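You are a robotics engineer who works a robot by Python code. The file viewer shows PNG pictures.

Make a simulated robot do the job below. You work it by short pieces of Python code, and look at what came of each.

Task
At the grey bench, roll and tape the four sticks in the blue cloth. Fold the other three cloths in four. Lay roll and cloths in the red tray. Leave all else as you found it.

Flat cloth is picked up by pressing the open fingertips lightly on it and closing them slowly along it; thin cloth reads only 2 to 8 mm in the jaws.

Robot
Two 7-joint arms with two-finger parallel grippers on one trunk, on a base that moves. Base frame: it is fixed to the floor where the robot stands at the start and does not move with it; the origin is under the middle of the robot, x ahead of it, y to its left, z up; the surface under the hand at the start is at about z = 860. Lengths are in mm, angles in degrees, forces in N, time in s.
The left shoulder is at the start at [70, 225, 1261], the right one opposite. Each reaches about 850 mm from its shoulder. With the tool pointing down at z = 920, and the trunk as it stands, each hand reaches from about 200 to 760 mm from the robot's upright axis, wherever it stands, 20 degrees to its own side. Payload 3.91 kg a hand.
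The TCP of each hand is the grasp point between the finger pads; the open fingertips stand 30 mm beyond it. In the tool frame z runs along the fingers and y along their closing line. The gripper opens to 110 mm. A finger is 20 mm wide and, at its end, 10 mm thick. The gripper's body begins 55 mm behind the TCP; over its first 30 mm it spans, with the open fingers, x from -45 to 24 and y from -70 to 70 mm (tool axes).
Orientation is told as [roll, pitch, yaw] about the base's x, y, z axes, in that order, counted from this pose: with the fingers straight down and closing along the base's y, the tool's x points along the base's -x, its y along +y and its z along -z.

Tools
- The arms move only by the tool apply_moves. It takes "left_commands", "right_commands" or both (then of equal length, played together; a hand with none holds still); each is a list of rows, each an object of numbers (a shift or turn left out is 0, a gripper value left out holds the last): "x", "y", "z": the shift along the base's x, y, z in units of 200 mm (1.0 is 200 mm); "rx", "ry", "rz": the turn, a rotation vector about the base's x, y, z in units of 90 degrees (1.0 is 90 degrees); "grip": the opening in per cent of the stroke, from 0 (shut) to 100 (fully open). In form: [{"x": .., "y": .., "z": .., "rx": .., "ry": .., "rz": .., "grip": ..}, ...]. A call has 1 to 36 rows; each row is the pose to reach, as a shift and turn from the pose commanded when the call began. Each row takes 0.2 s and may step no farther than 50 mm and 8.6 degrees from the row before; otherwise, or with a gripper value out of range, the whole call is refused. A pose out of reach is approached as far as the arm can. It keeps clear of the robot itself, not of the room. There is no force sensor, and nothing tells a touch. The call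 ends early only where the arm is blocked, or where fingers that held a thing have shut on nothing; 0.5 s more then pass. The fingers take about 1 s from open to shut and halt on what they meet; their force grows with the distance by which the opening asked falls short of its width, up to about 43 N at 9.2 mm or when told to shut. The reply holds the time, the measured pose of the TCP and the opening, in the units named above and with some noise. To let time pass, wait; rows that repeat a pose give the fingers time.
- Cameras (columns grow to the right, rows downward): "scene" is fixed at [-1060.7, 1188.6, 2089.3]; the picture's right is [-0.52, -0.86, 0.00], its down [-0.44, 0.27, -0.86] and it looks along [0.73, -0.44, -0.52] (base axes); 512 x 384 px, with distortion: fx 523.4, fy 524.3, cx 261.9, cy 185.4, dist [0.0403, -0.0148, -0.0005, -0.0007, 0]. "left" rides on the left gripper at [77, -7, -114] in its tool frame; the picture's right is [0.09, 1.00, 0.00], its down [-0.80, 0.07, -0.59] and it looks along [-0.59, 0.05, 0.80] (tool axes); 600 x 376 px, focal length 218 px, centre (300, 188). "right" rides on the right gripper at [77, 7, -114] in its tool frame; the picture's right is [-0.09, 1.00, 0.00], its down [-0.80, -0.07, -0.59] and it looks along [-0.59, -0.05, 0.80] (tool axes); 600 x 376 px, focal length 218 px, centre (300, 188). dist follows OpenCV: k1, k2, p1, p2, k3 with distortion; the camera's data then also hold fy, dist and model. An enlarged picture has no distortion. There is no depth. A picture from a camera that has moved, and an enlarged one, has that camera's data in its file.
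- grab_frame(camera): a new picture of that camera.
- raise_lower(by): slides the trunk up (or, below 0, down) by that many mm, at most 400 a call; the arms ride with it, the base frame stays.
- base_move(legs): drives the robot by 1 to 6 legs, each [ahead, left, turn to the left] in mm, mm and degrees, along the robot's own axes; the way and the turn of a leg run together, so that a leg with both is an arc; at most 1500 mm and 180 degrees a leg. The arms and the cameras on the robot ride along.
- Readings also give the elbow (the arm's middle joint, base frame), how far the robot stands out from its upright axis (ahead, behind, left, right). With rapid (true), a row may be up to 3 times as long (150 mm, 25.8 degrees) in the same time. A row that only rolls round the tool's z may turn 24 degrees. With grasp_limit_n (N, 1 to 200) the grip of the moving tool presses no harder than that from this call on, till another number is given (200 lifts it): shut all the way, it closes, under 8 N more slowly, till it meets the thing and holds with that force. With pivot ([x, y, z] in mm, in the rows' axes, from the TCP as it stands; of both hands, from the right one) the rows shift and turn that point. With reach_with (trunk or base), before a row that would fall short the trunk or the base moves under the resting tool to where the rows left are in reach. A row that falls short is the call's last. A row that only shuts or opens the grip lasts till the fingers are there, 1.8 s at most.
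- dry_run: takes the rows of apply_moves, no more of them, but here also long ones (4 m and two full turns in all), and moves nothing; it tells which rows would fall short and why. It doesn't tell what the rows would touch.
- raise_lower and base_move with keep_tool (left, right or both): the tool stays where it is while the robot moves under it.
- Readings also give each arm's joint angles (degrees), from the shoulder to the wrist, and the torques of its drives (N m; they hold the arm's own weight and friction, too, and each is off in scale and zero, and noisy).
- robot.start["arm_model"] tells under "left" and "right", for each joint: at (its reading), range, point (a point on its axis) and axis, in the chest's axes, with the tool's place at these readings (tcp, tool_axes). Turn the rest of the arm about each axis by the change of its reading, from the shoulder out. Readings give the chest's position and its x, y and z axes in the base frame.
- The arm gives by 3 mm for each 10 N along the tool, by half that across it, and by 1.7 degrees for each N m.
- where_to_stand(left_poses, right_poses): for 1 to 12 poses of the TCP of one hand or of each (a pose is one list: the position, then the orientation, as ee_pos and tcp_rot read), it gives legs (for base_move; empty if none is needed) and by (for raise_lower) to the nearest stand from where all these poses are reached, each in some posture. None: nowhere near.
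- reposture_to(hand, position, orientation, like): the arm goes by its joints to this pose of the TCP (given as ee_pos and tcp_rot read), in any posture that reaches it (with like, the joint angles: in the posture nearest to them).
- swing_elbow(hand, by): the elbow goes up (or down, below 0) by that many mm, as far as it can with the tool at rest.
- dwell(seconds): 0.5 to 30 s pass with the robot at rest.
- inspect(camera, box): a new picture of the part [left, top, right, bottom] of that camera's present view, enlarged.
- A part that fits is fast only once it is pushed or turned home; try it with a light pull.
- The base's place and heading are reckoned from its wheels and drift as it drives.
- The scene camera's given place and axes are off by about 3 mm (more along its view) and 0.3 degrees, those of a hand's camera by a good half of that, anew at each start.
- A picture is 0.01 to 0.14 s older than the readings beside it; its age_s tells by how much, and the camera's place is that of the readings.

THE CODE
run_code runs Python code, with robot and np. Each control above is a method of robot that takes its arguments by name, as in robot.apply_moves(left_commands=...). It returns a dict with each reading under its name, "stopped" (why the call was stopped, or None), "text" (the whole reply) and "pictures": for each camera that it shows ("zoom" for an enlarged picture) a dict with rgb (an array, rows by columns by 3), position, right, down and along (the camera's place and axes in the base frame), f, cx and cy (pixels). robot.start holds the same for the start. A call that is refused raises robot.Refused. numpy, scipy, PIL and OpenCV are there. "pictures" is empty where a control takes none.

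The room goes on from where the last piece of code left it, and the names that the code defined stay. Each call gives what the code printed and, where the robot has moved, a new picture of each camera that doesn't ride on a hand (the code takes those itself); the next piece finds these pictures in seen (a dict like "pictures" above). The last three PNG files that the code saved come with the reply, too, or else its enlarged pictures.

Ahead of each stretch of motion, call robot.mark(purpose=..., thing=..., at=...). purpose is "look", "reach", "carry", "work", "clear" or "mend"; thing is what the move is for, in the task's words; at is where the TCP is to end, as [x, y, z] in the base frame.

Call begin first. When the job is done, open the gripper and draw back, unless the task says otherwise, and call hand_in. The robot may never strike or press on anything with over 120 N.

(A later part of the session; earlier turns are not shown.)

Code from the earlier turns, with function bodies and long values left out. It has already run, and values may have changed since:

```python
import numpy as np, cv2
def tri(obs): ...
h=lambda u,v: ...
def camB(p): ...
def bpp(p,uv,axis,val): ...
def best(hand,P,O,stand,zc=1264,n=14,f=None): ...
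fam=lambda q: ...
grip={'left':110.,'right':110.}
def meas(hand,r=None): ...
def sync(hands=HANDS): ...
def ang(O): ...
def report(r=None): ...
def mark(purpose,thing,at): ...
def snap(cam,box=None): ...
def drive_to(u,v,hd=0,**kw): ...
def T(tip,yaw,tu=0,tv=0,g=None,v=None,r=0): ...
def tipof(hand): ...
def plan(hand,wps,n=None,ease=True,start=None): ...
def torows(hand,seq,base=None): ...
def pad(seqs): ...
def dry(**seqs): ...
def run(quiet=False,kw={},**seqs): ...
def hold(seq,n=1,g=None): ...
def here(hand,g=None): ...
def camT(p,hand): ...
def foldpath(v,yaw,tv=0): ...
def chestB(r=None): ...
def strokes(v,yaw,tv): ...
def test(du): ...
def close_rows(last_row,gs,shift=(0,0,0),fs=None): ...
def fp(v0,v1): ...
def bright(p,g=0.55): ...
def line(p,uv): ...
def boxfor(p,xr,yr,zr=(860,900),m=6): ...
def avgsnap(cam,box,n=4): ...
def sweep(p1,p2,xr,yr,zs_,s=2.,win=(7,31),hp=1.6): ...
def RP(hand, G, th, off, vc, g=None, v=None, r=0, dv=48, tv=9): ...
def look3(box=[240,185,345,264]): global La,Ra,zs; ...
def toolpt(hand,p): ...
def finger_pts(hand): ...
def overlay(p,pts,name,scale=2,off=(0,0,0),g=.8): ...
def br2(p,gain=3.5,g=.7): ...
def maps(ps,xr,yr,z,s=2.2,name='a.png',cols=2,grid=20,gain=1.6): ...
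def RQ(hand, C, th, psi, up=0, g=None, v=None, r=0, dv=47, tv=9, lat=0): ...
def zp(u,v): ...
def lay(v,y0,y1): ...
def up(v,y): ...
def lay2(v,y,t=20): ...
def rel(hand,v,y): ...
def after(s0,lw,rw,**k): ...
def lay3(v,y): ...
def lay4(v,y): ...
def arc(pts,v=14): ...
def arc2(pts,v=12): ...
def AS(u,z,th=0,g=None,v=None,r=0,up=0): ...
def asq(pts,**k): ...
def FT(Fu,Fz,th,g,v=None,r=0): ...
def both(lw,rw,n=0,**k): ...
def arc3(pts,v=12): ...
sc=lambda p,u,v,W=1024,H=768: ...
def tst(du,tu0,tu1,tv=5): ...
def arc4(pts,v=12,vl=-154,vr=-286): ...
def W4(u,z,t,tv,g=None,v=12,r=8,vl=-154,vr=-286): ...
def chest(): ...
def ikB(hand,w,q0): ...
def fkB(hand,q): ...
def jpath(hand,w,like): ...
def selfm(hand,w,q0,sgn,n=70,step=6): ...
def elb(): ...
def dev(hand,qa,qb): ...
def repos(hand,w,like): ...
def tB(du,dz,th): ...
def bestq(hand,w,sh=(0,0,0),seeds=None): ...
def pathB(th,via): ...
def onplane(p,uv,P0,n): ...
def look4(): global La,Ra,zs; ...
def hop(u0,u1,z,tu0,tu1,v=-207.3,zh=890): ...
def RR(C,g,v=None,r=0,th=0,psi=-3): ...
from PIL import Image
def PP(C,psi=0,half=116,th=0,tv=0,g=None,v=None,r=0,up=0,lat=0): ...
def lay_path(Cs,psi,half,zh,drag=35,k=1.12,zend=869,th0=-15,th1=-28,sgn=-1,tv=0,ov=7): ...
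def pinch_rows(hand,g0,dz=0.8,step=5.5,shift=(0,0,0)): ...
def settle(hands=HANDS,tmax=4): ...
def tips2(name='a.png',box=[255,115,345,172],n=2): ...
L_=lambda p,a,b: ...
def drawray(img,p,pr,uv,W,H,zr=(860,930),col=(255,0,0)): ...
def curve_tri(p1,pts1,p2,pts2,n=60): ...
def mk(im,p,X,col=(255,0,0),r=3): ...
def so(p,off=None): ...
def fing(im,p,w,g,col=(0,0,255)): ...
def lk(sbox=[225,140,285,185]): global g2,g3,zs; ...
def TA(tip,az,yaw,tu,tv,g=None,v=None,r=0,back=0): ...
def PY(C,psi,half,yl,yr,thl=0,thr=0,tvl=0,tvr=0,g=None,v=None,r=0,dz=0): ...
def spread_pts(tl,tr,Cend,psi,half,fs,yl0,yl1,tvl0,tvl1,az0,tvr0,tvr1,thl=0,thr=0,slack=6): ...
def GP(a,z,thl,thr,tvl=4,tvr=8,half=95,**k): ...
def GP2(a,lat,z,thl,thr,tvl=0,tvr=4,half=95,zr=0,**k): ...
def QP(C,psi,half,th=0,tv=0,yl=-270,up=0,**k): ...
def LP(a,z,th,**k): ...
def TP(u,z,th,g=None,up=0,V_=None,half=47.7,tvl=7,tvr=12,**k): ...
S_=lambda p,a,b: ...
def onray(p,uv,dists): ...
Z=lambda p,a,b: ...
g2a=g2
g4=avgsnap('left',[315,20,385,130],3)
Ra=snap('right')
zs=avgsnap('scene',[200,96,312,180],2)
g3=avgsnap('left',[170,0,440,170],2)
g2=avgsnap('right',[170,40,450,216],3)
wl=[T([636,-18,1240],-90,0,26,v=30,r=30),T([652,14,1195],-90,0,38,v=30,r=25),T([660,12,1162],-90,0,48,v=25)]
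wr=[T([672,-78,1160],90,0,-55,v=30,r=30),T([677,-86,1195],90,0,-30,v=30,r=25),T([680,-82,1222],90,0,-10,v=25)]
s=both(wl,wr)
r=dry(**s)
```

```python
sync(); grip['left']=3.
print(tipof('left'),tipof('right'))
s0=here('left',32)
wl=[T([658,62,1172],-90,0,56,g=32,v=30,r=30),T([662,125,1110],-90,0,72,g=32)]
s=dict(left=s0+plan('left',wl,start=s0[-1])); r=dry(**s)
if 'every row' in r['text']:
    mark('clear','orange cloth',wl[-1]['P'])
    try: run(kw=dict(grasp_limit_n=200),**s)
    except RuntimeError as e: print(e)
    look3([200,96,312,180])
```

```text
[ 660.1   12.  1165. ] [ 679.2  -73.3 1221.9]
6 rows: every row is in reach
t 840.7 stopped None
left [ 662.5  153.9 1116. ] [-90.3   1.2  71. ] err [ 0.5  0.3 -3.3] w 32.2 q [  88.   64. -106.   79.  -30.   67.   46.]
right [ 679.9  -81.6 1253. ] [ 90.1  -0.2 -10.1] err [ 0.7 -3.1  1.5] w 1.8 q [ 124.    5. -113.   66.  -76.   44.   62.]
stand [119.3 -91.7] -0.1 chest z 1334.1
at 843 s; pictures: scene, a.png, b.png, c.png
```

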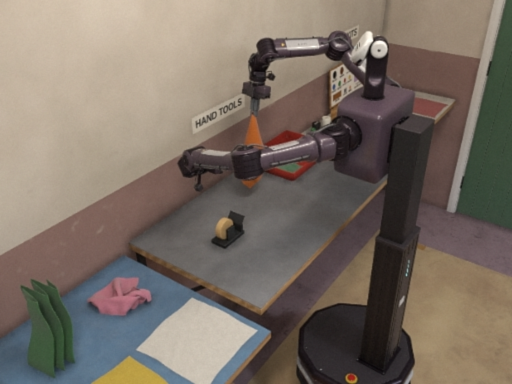

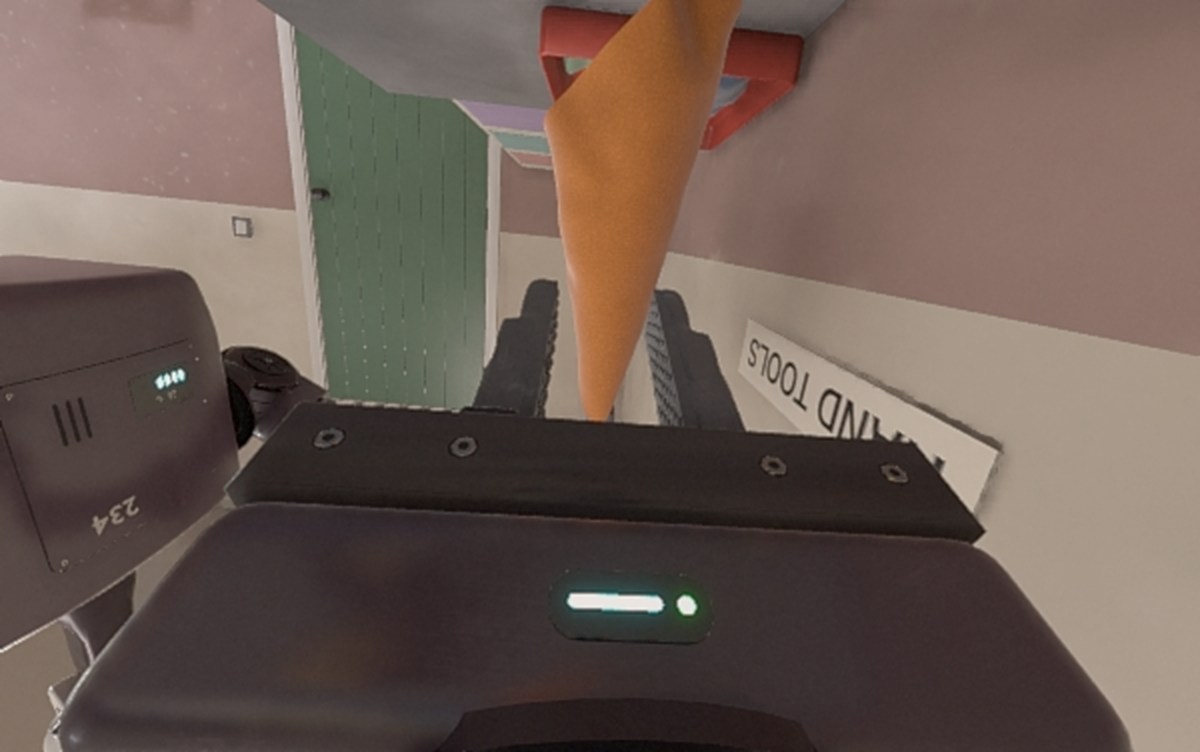

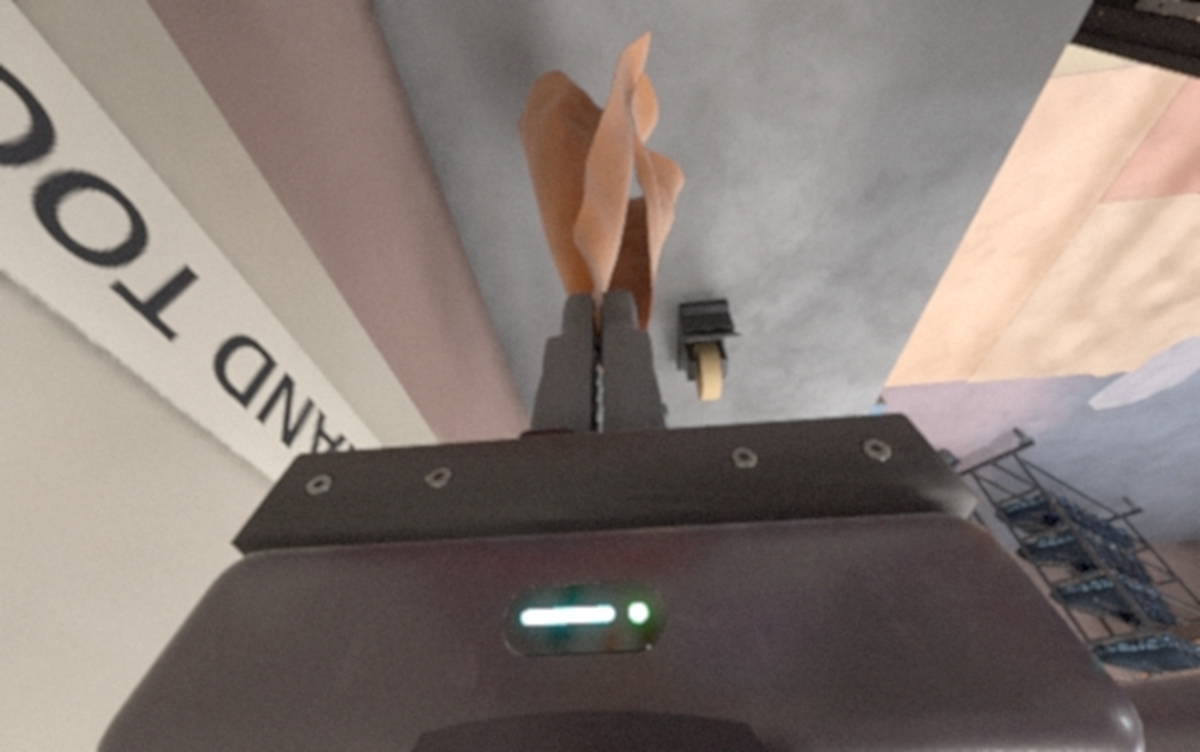

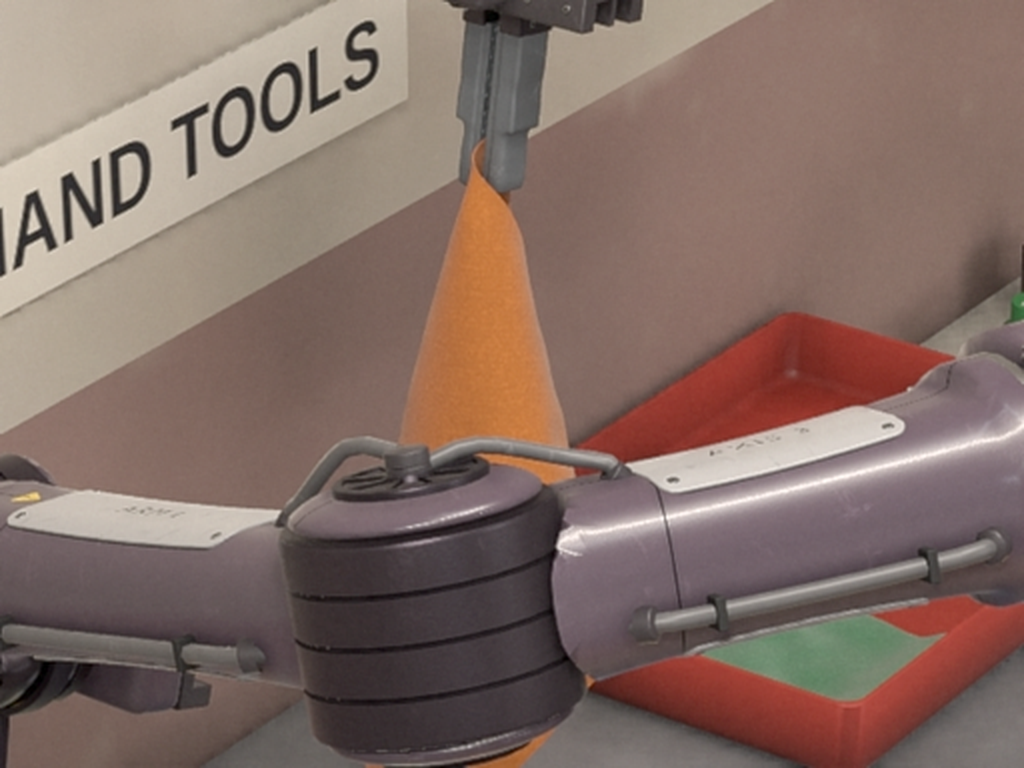

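```python
La=snap('left')
g2=avgsnap('right',[160,0,440,176],3); Image.fromarray(br2(g2,1.4,.75)).resize((1595,1000),Image.LANCZOS).save('b.png')
g3=avgsnap('left',[160,0,440,176],3); Image.fromarray(br2(g3,1.4,.75)).resize((1595,1000),Image.LANCZOS).save('a.png')
zs=avgsnap('scene',[200,112,312,196],2); Image.fromarray(br2(zs,1.4,.75)).resize((1024,768),Image.LANCZOS).save('c.png')
print(g2['position'],g3['position'])
```

```text
[ 672.5 -176.8 1351.3] [ 654.9  286.8 1080.7]
at 846 s; pictures: b.png, a.png, c.png
```

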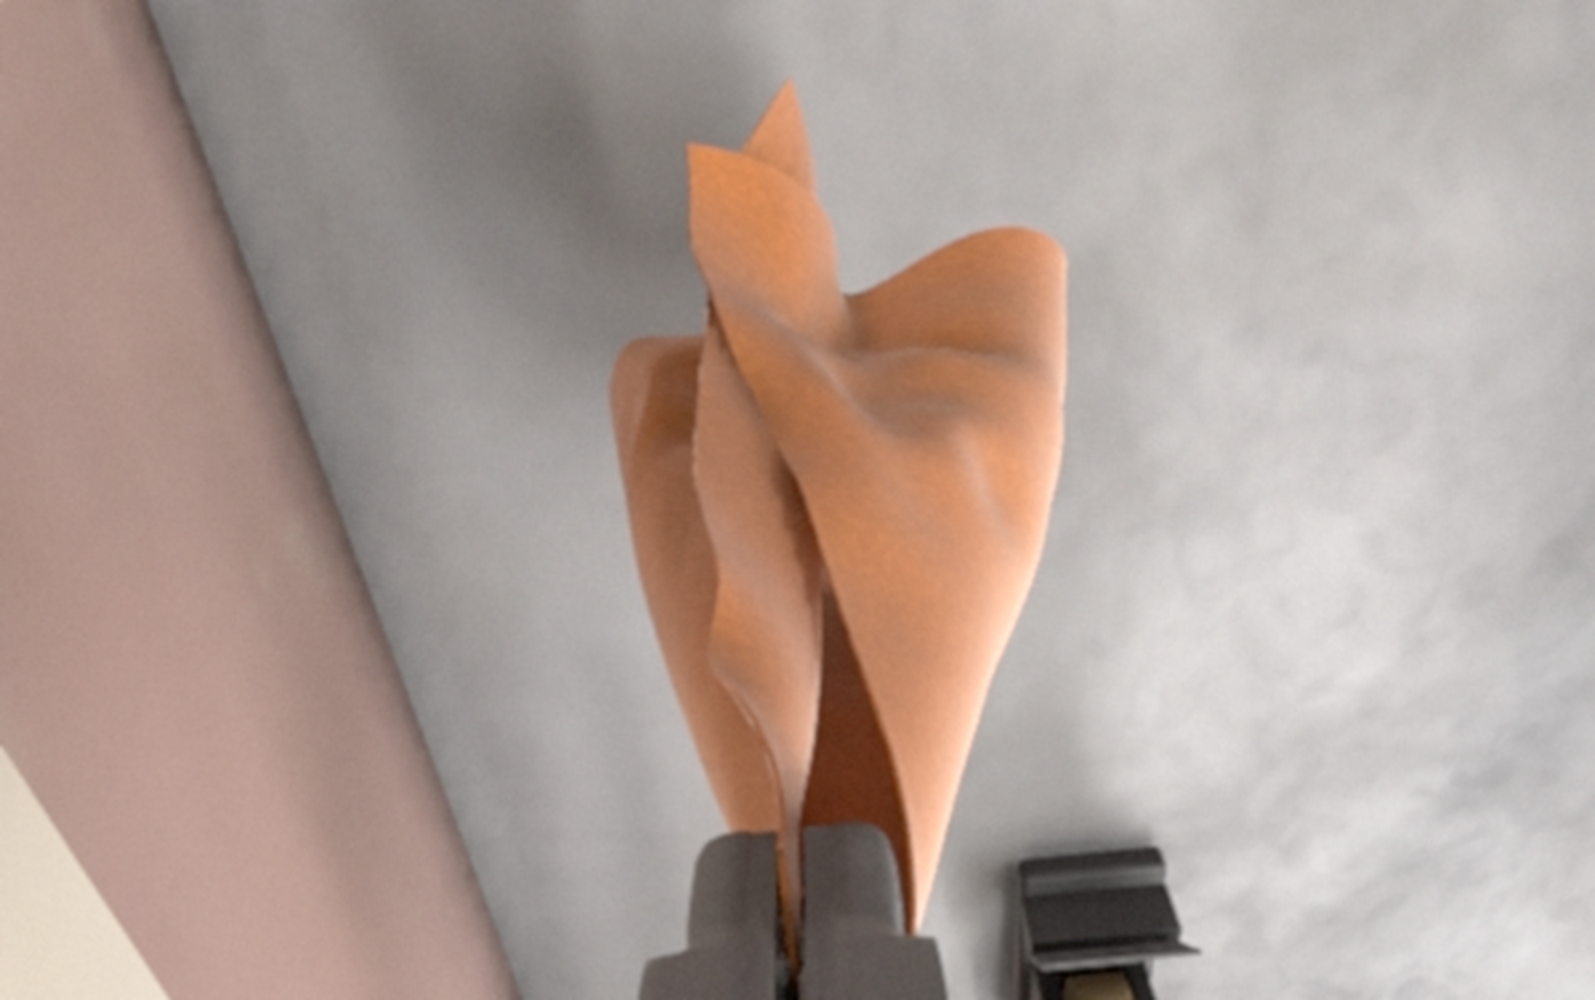

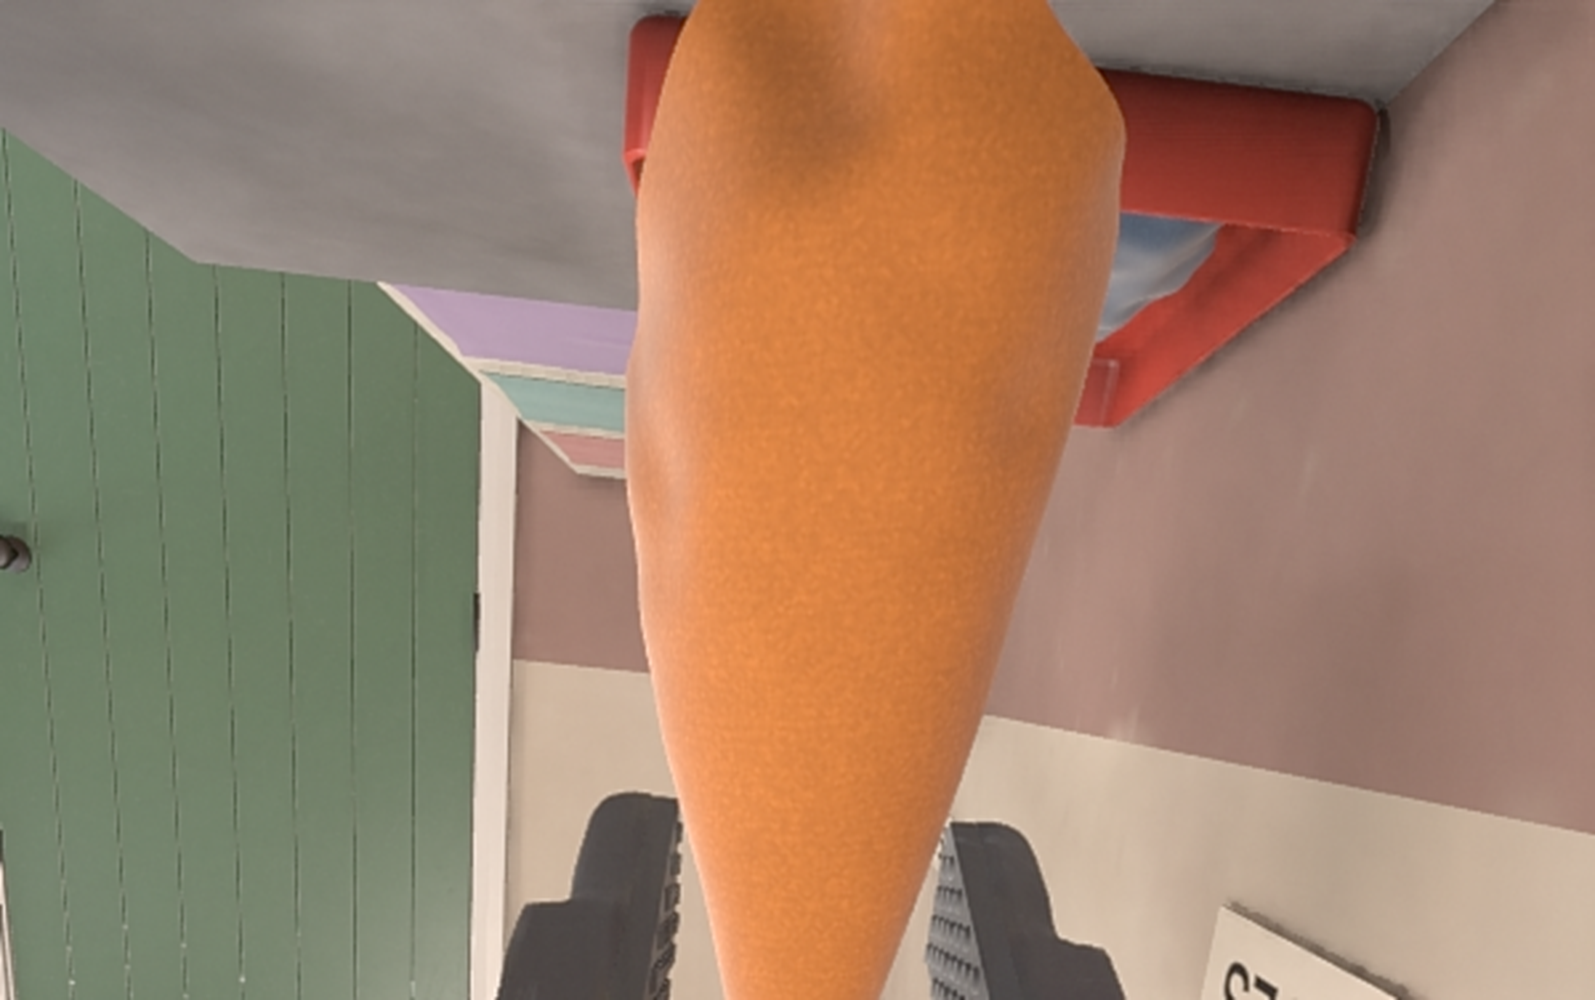

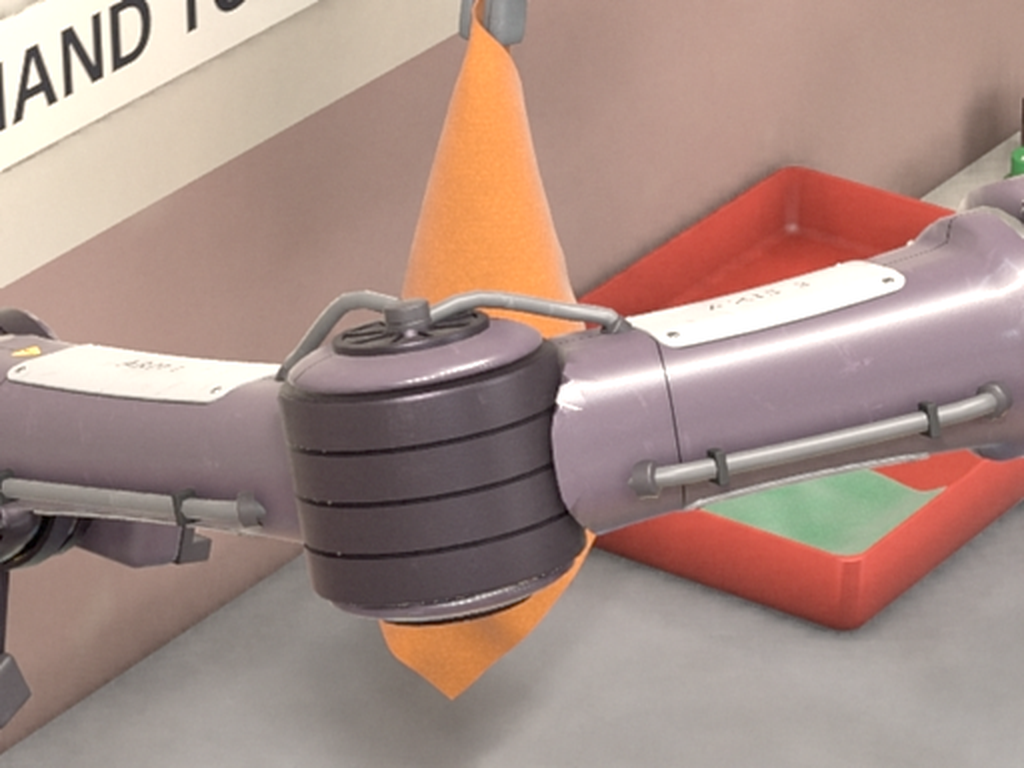

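```python
sync()
wr=[T([680,-78,1222],150,0,-6,r=0),T([680,-78,1222],210,0,-9),T([680,-76,1222],248,0,-28),T([678,-72,1222],270,0,-50)]
s=dict(right=plan('right',wr)); r=dry(**s)
if 'every row' in r['text']:
    mark('work','orange cloth',wr[-1]['P'])
    try: run(kw=dict(grasp_limit_n=26),**s)
    except RuntimeError as e: print(e)
    look3([200,112,312,196])
```

```text
26 rows: every row is in reach
t 852.5 stopped None
left [ 662.9  154.4 1116.3] [-90.4   1.1  71. ] err [0.3 0.5 0.3] w 32.2 q [  88.   64. -106.   79.  -30.   68.   45.]
right [ 678.2  -97.6 1240.6] [-90.3  -0.1 -50.1] err [ 0.2 -2.6 -0.7] w 1.8 q [ 124.   33. -128.   92.  -11.   44.  -89.]
stand [119.3 -91.7] -0.1 chest z 1333.8
at 854 s; pictures: scene, a.png, b.png, c.png
```

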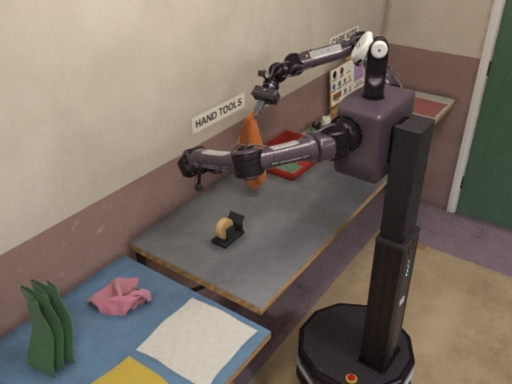

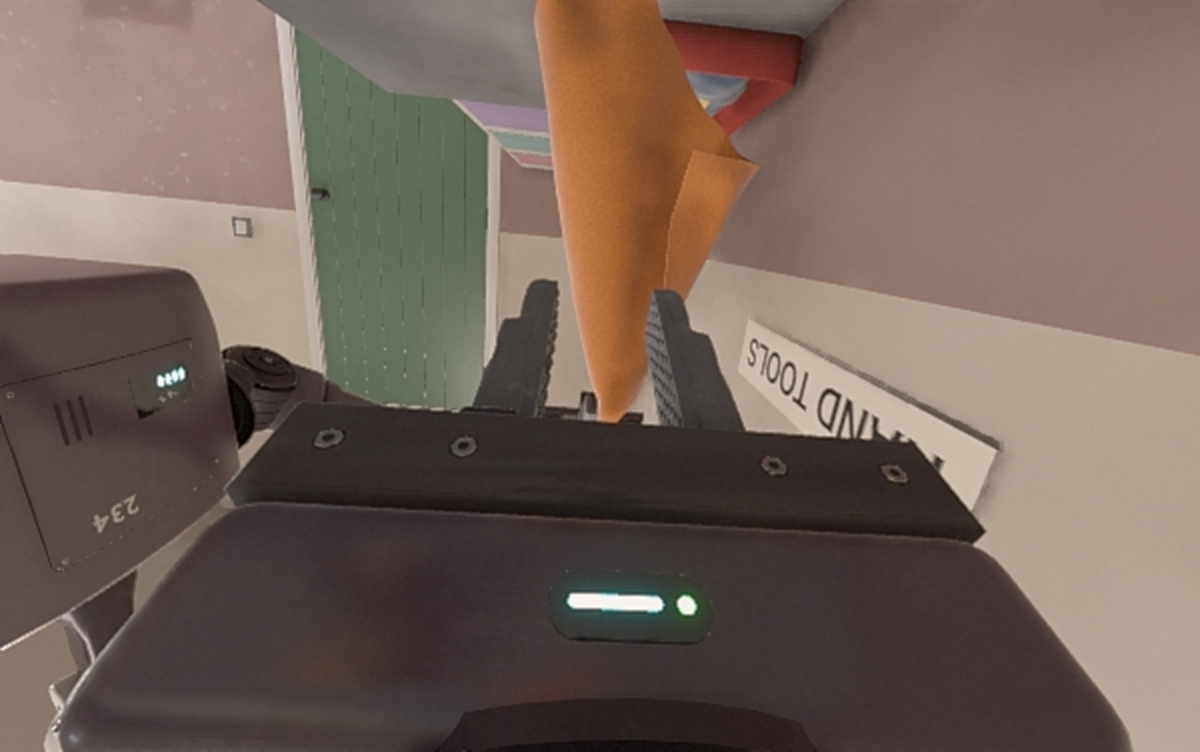

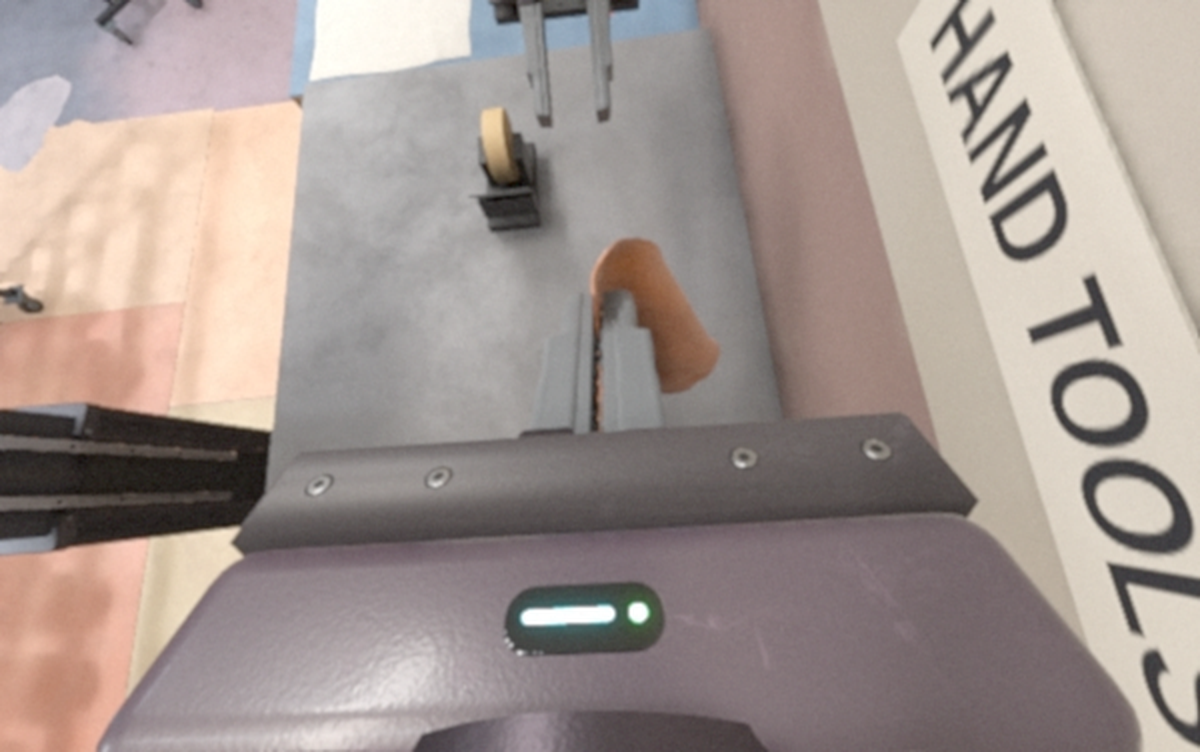

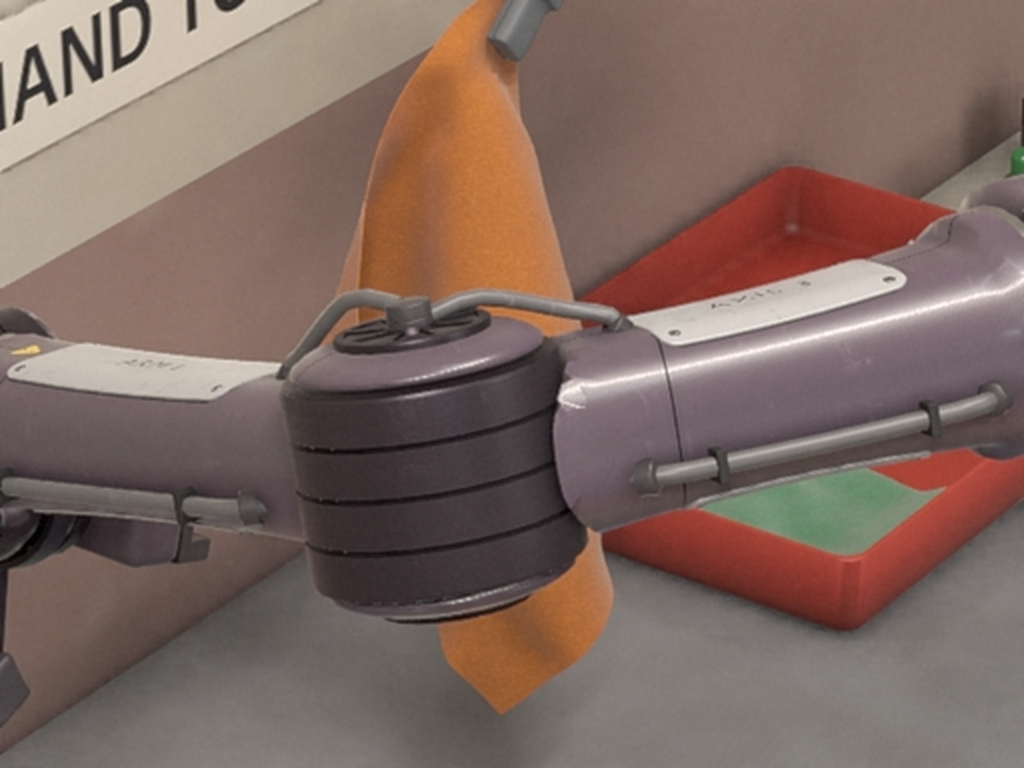

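```python
La=snap('left')
g2=avgsnap('right',[200,90,420,228],3); Image.fromarray(br2(g2,1.3,.8)).resize((1595,1000),Image.LANCZOS).save('b.png')
g3=avgsnap('left',[150,0,490,213],3); Image.fromarray(br2(g3,1.4,.75)).resize((1595,1000),Image.LANCZOS).save('a.png')
zs=avgsnap('scene',[200,104,320,194],2); Image.fromarray(br2(zs,1.4,.75)).resize((1024,768),Image.LANCZOS).save('c.png')
print(g2['position'],g3['position'])
```

```text
[ 684.8 -135.3 1372.3] [ 655.3  287.2 1081.1]
at 856 s; pictures: b.png, a.png, c.png
```

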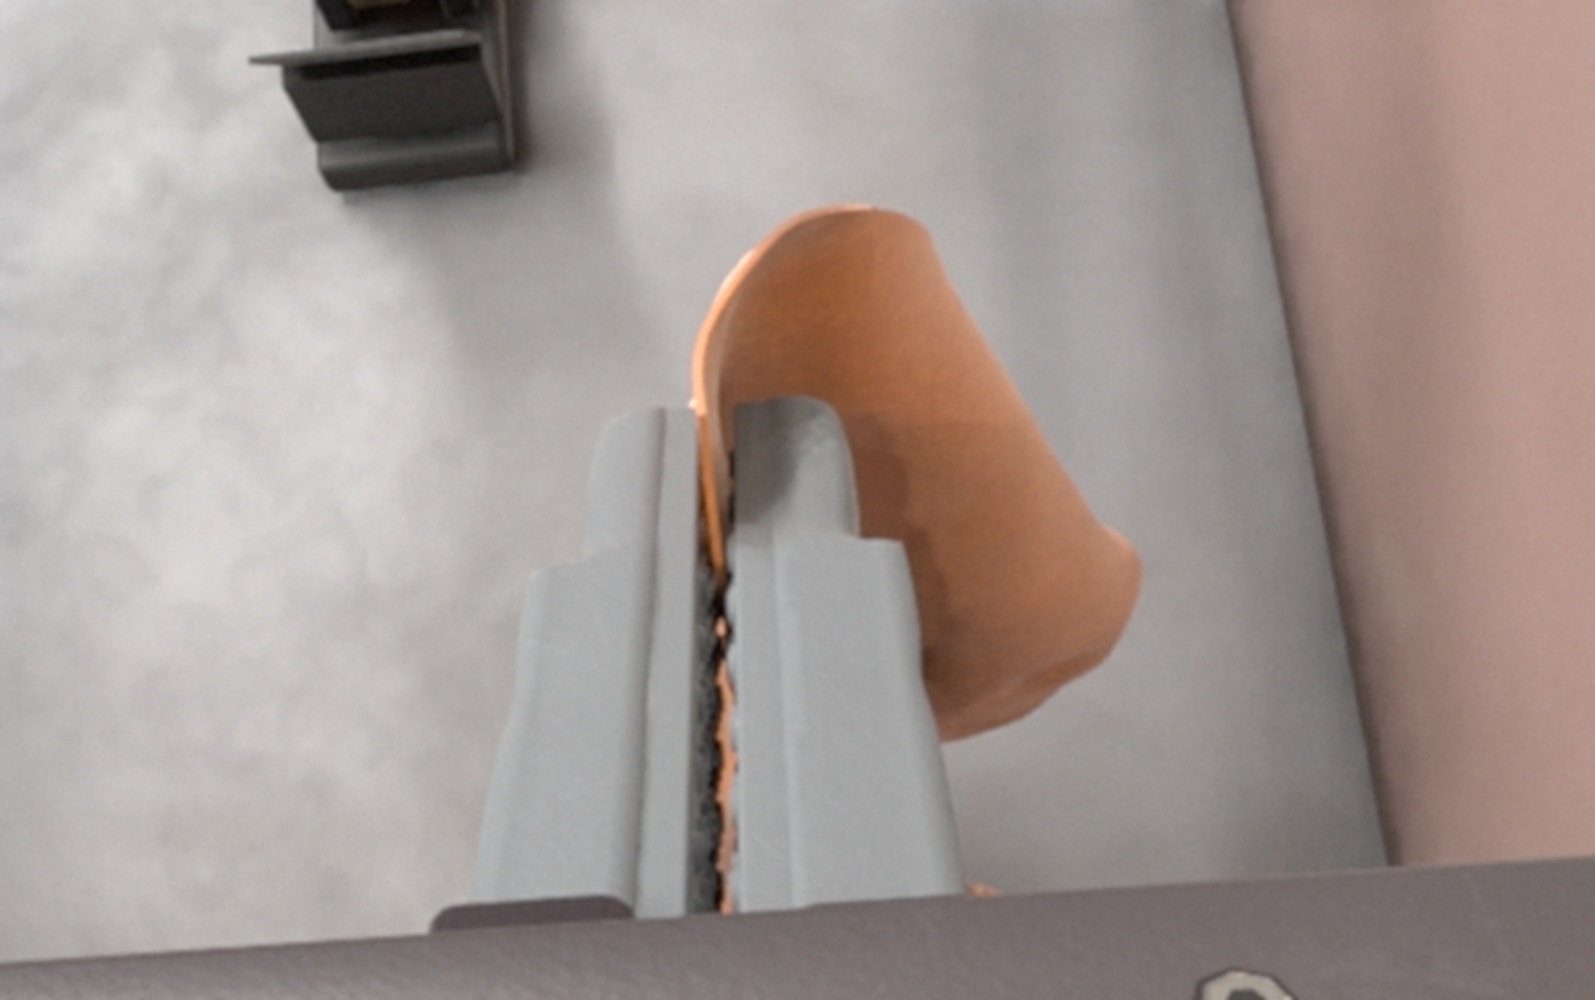

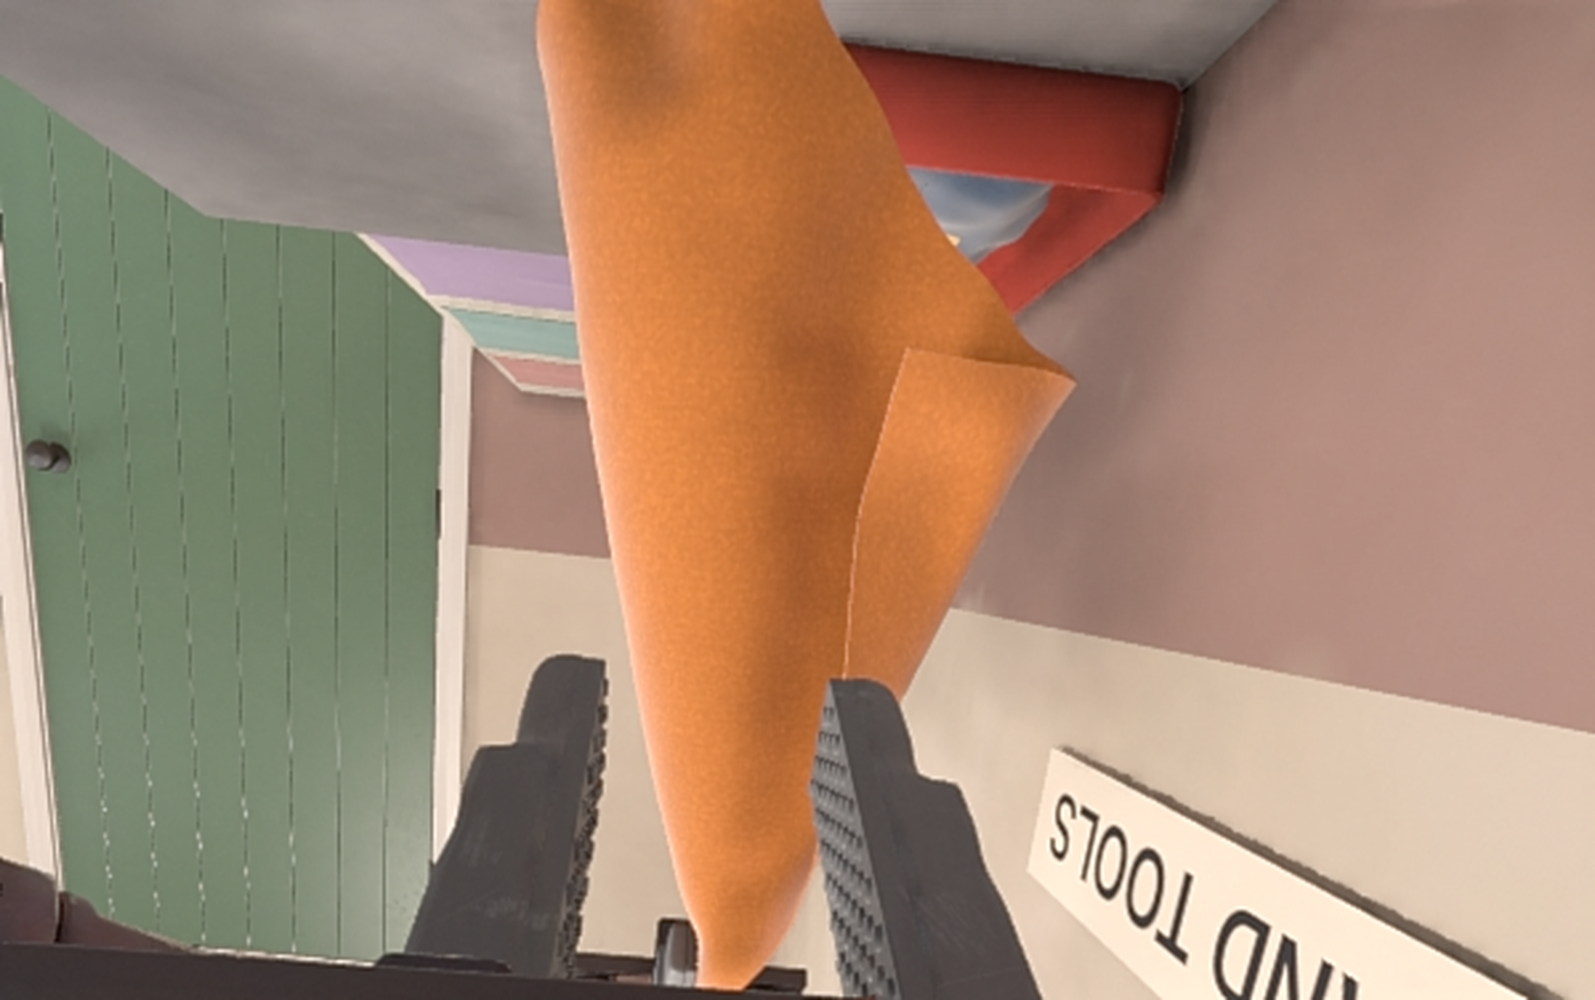

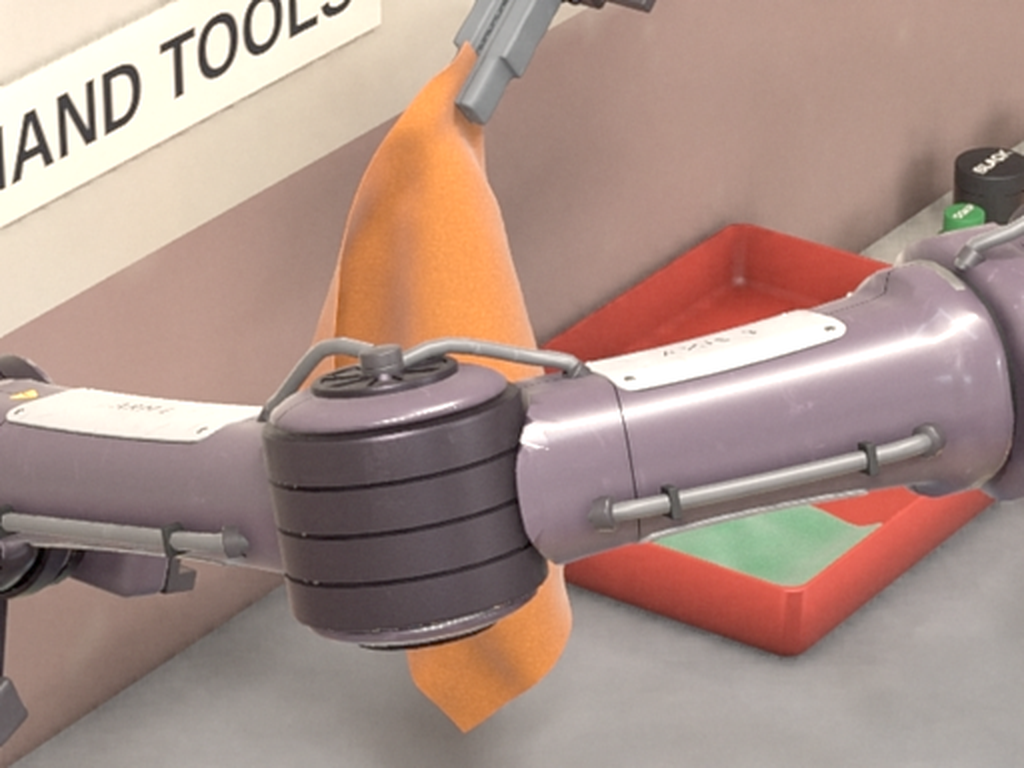

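```python
Ps=so(zs,(-3,13,0))
# calibrate scene offset on right fingertip
print('tip check',tri([(Ps,S_(zs,472,115)),(g2,Z(g2,650,410))]),tipof('right'))
print('fold',tri([(g3,Z(g3,1075,378)),(g2,Z(g2,1140,570))]))
print('hem',curve_tri(Ps,[S_(zs,337,335),S_(zs,338,280),S_(zs,345,235)],g3,[Z(g3,907,348),Z(g3,862,510),Z(g3,848,680),Z(g3,815,860)]))
print('edge',curve_tri(g3,[Z(g3,1075,378),Z(g3,1000,500),Z(g3,905,695)],g2,[Z(g2,1140,570),Z(g2,1105,525),Z(g2,925,230)]))
print('H ray',[bpp(g3,Z(g3,907,348),1,v).round() for v in (-60,-40,-20,0,20,40)])
zz=avgsnap('scene',[228,122,260,146],4); Image.fromarray(br2(zz,1.4,.75)).resize((1024,768),Image.LANCZOS).save('c.png')
g4=avgsnap('left',[315,55,395,125],3); Image.fromarray(br2(g4,1.3,.8)).resize((1200,752),Image.LANCZOS).save('a.png')
```

```text
tip check (array([ 666.7,  -70.9, 1226.5]), [array([-5.1, -0.7]), array([-14.2,  11.1])]) [ 678.  -72. 1222.]
fold (array([ 761.6,  -23.7, 1022.4]), [array([-0.1, -0.1]), array([ 0.3, -0.1])])
hem [(array([ 710.3,  -25.4, 1114.7]), np.float64(0.1)), (array([ 709.1,  -25.8, 1144.5]), np.float64(0.2)), (array([ 709.2,  -32.2, 1166.1]), np.float64(0.2))]
edge [(array([ 761.6,  -23.7, 1022.4]), np.float64(0.1)), (array([ 744. ,  -14.7, 1056.6]), np.float64(0.1)), (array([ 728.3,  -25. , 1113.6]), np.float64(0.1))]
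H ray [array([ 721.,  -60., 1013.]), array([ 717.,  -40., 1017.]), array([ 713.,  -20., 1021.]), array([ 709.,    0., 1025.]), array([ 706.,   20., 1028.]), array([ 702.,   40., 1032.])]
at 856 s; pictures: c.png, a.png
```

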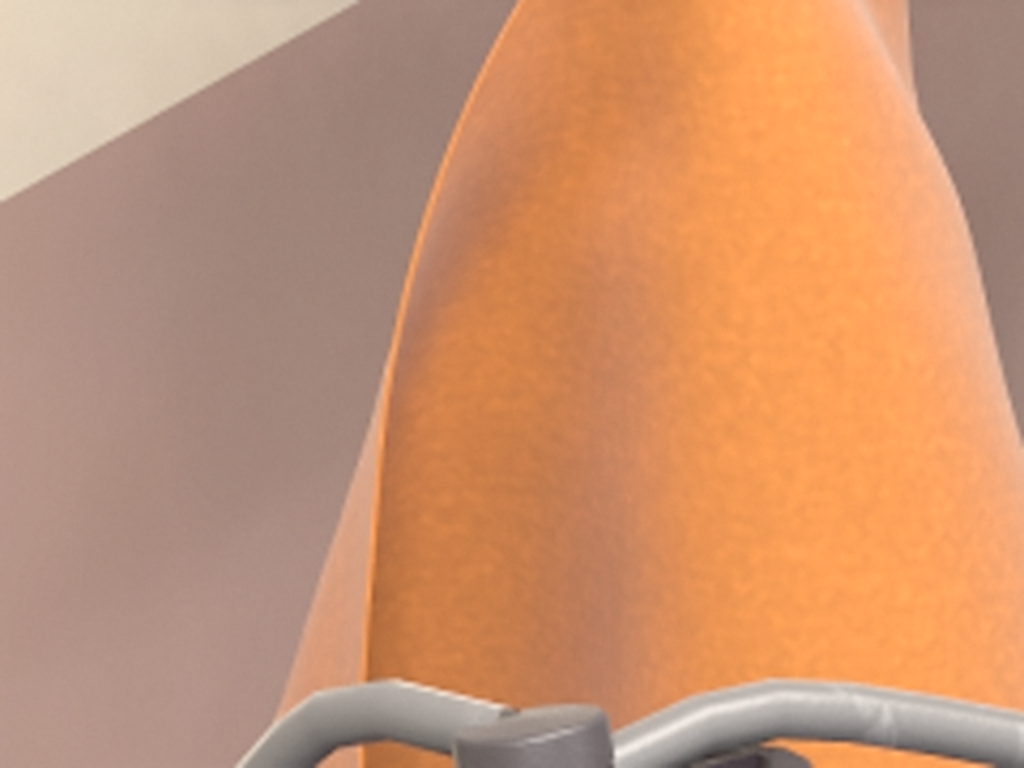

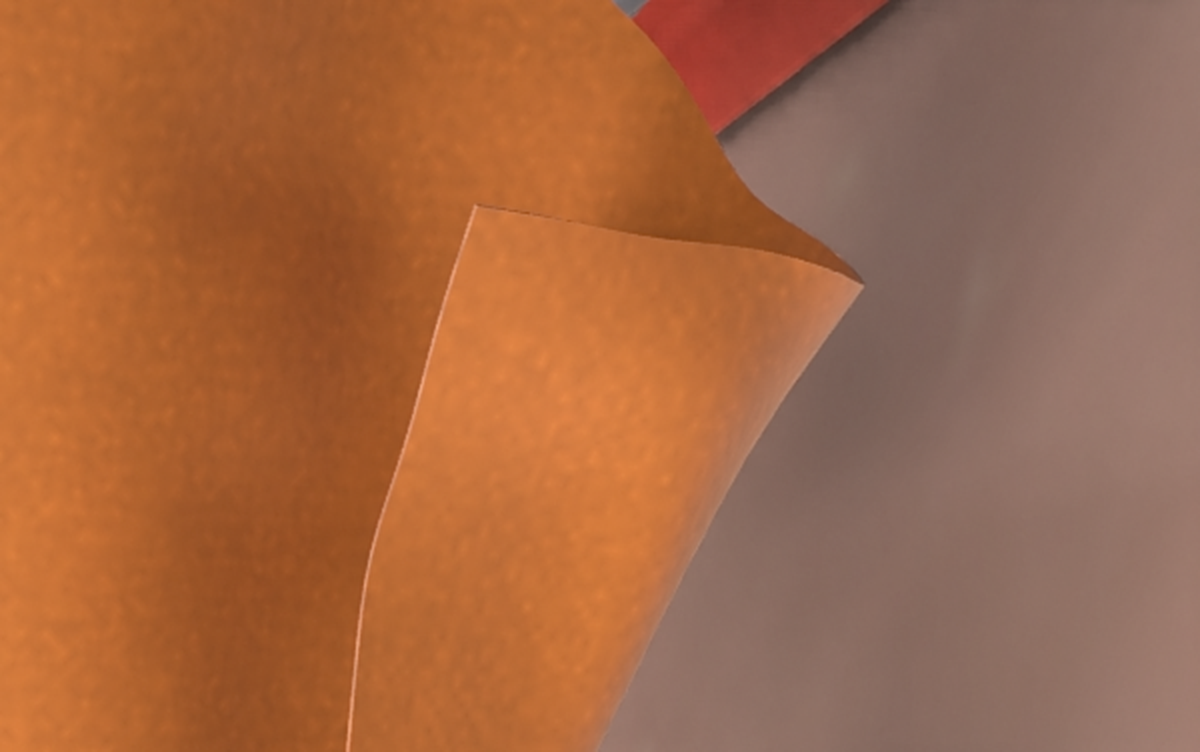

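```python
g3a=g3; g4a=g4
wl=[TA([668,38,1054],48,-90,0,76,g=30)]
s=dict(left=plan('left',wl)); r=dry(**s)
if 'every row' in r['text']:
    mark('reach','orange cloth',wl[-1]['P'])
    try: run(kw=dict(grasp_limit_n=200),**s)
    except RuntimeError as e: print(e)
    La=snap('left')
    g2=avgsnap('right',[200,90,420,228],2); Image.fromarray(br2(g2,1.3,.8)).resize((1200,752),Image.LANCZOS).save('b.png')
    g3=avgsnap('left',[130,0,470,213],3); Image.fromarray(br2(g3,1.4,.75)).resize((1595,1000),Image.LANCZOS).save('a.png')
    zs=avgsnap('scene',[200,104,320,194],2); Image.fromarray(br2(zs,1.4,.75)).resize((1024,768),Image.LANCZOS).save('c.png')
```

```text
7 rows: every row is in reach
t 857.8 stopped None
left [ 645.7   56.9 1062. ] [-11.9 -71.5  40.2] err [-0.6 -0.6  0.7] w 29.2 q [ 58.  72. -98. 116.  18.  -2.  65.]
right [ 677.9  -97.4 1240.7] [-90.3  -0.1 -50.1] err [-0.1 -2.5 -0.6] w 1.8 q [ 124.   33. -128.   92.  -11.   44.  -89.]
stand [119.3 -91.7] -0.1 chest z 1334.2
at 858 s; pictures: scene, b.png, a.png, c.png
```

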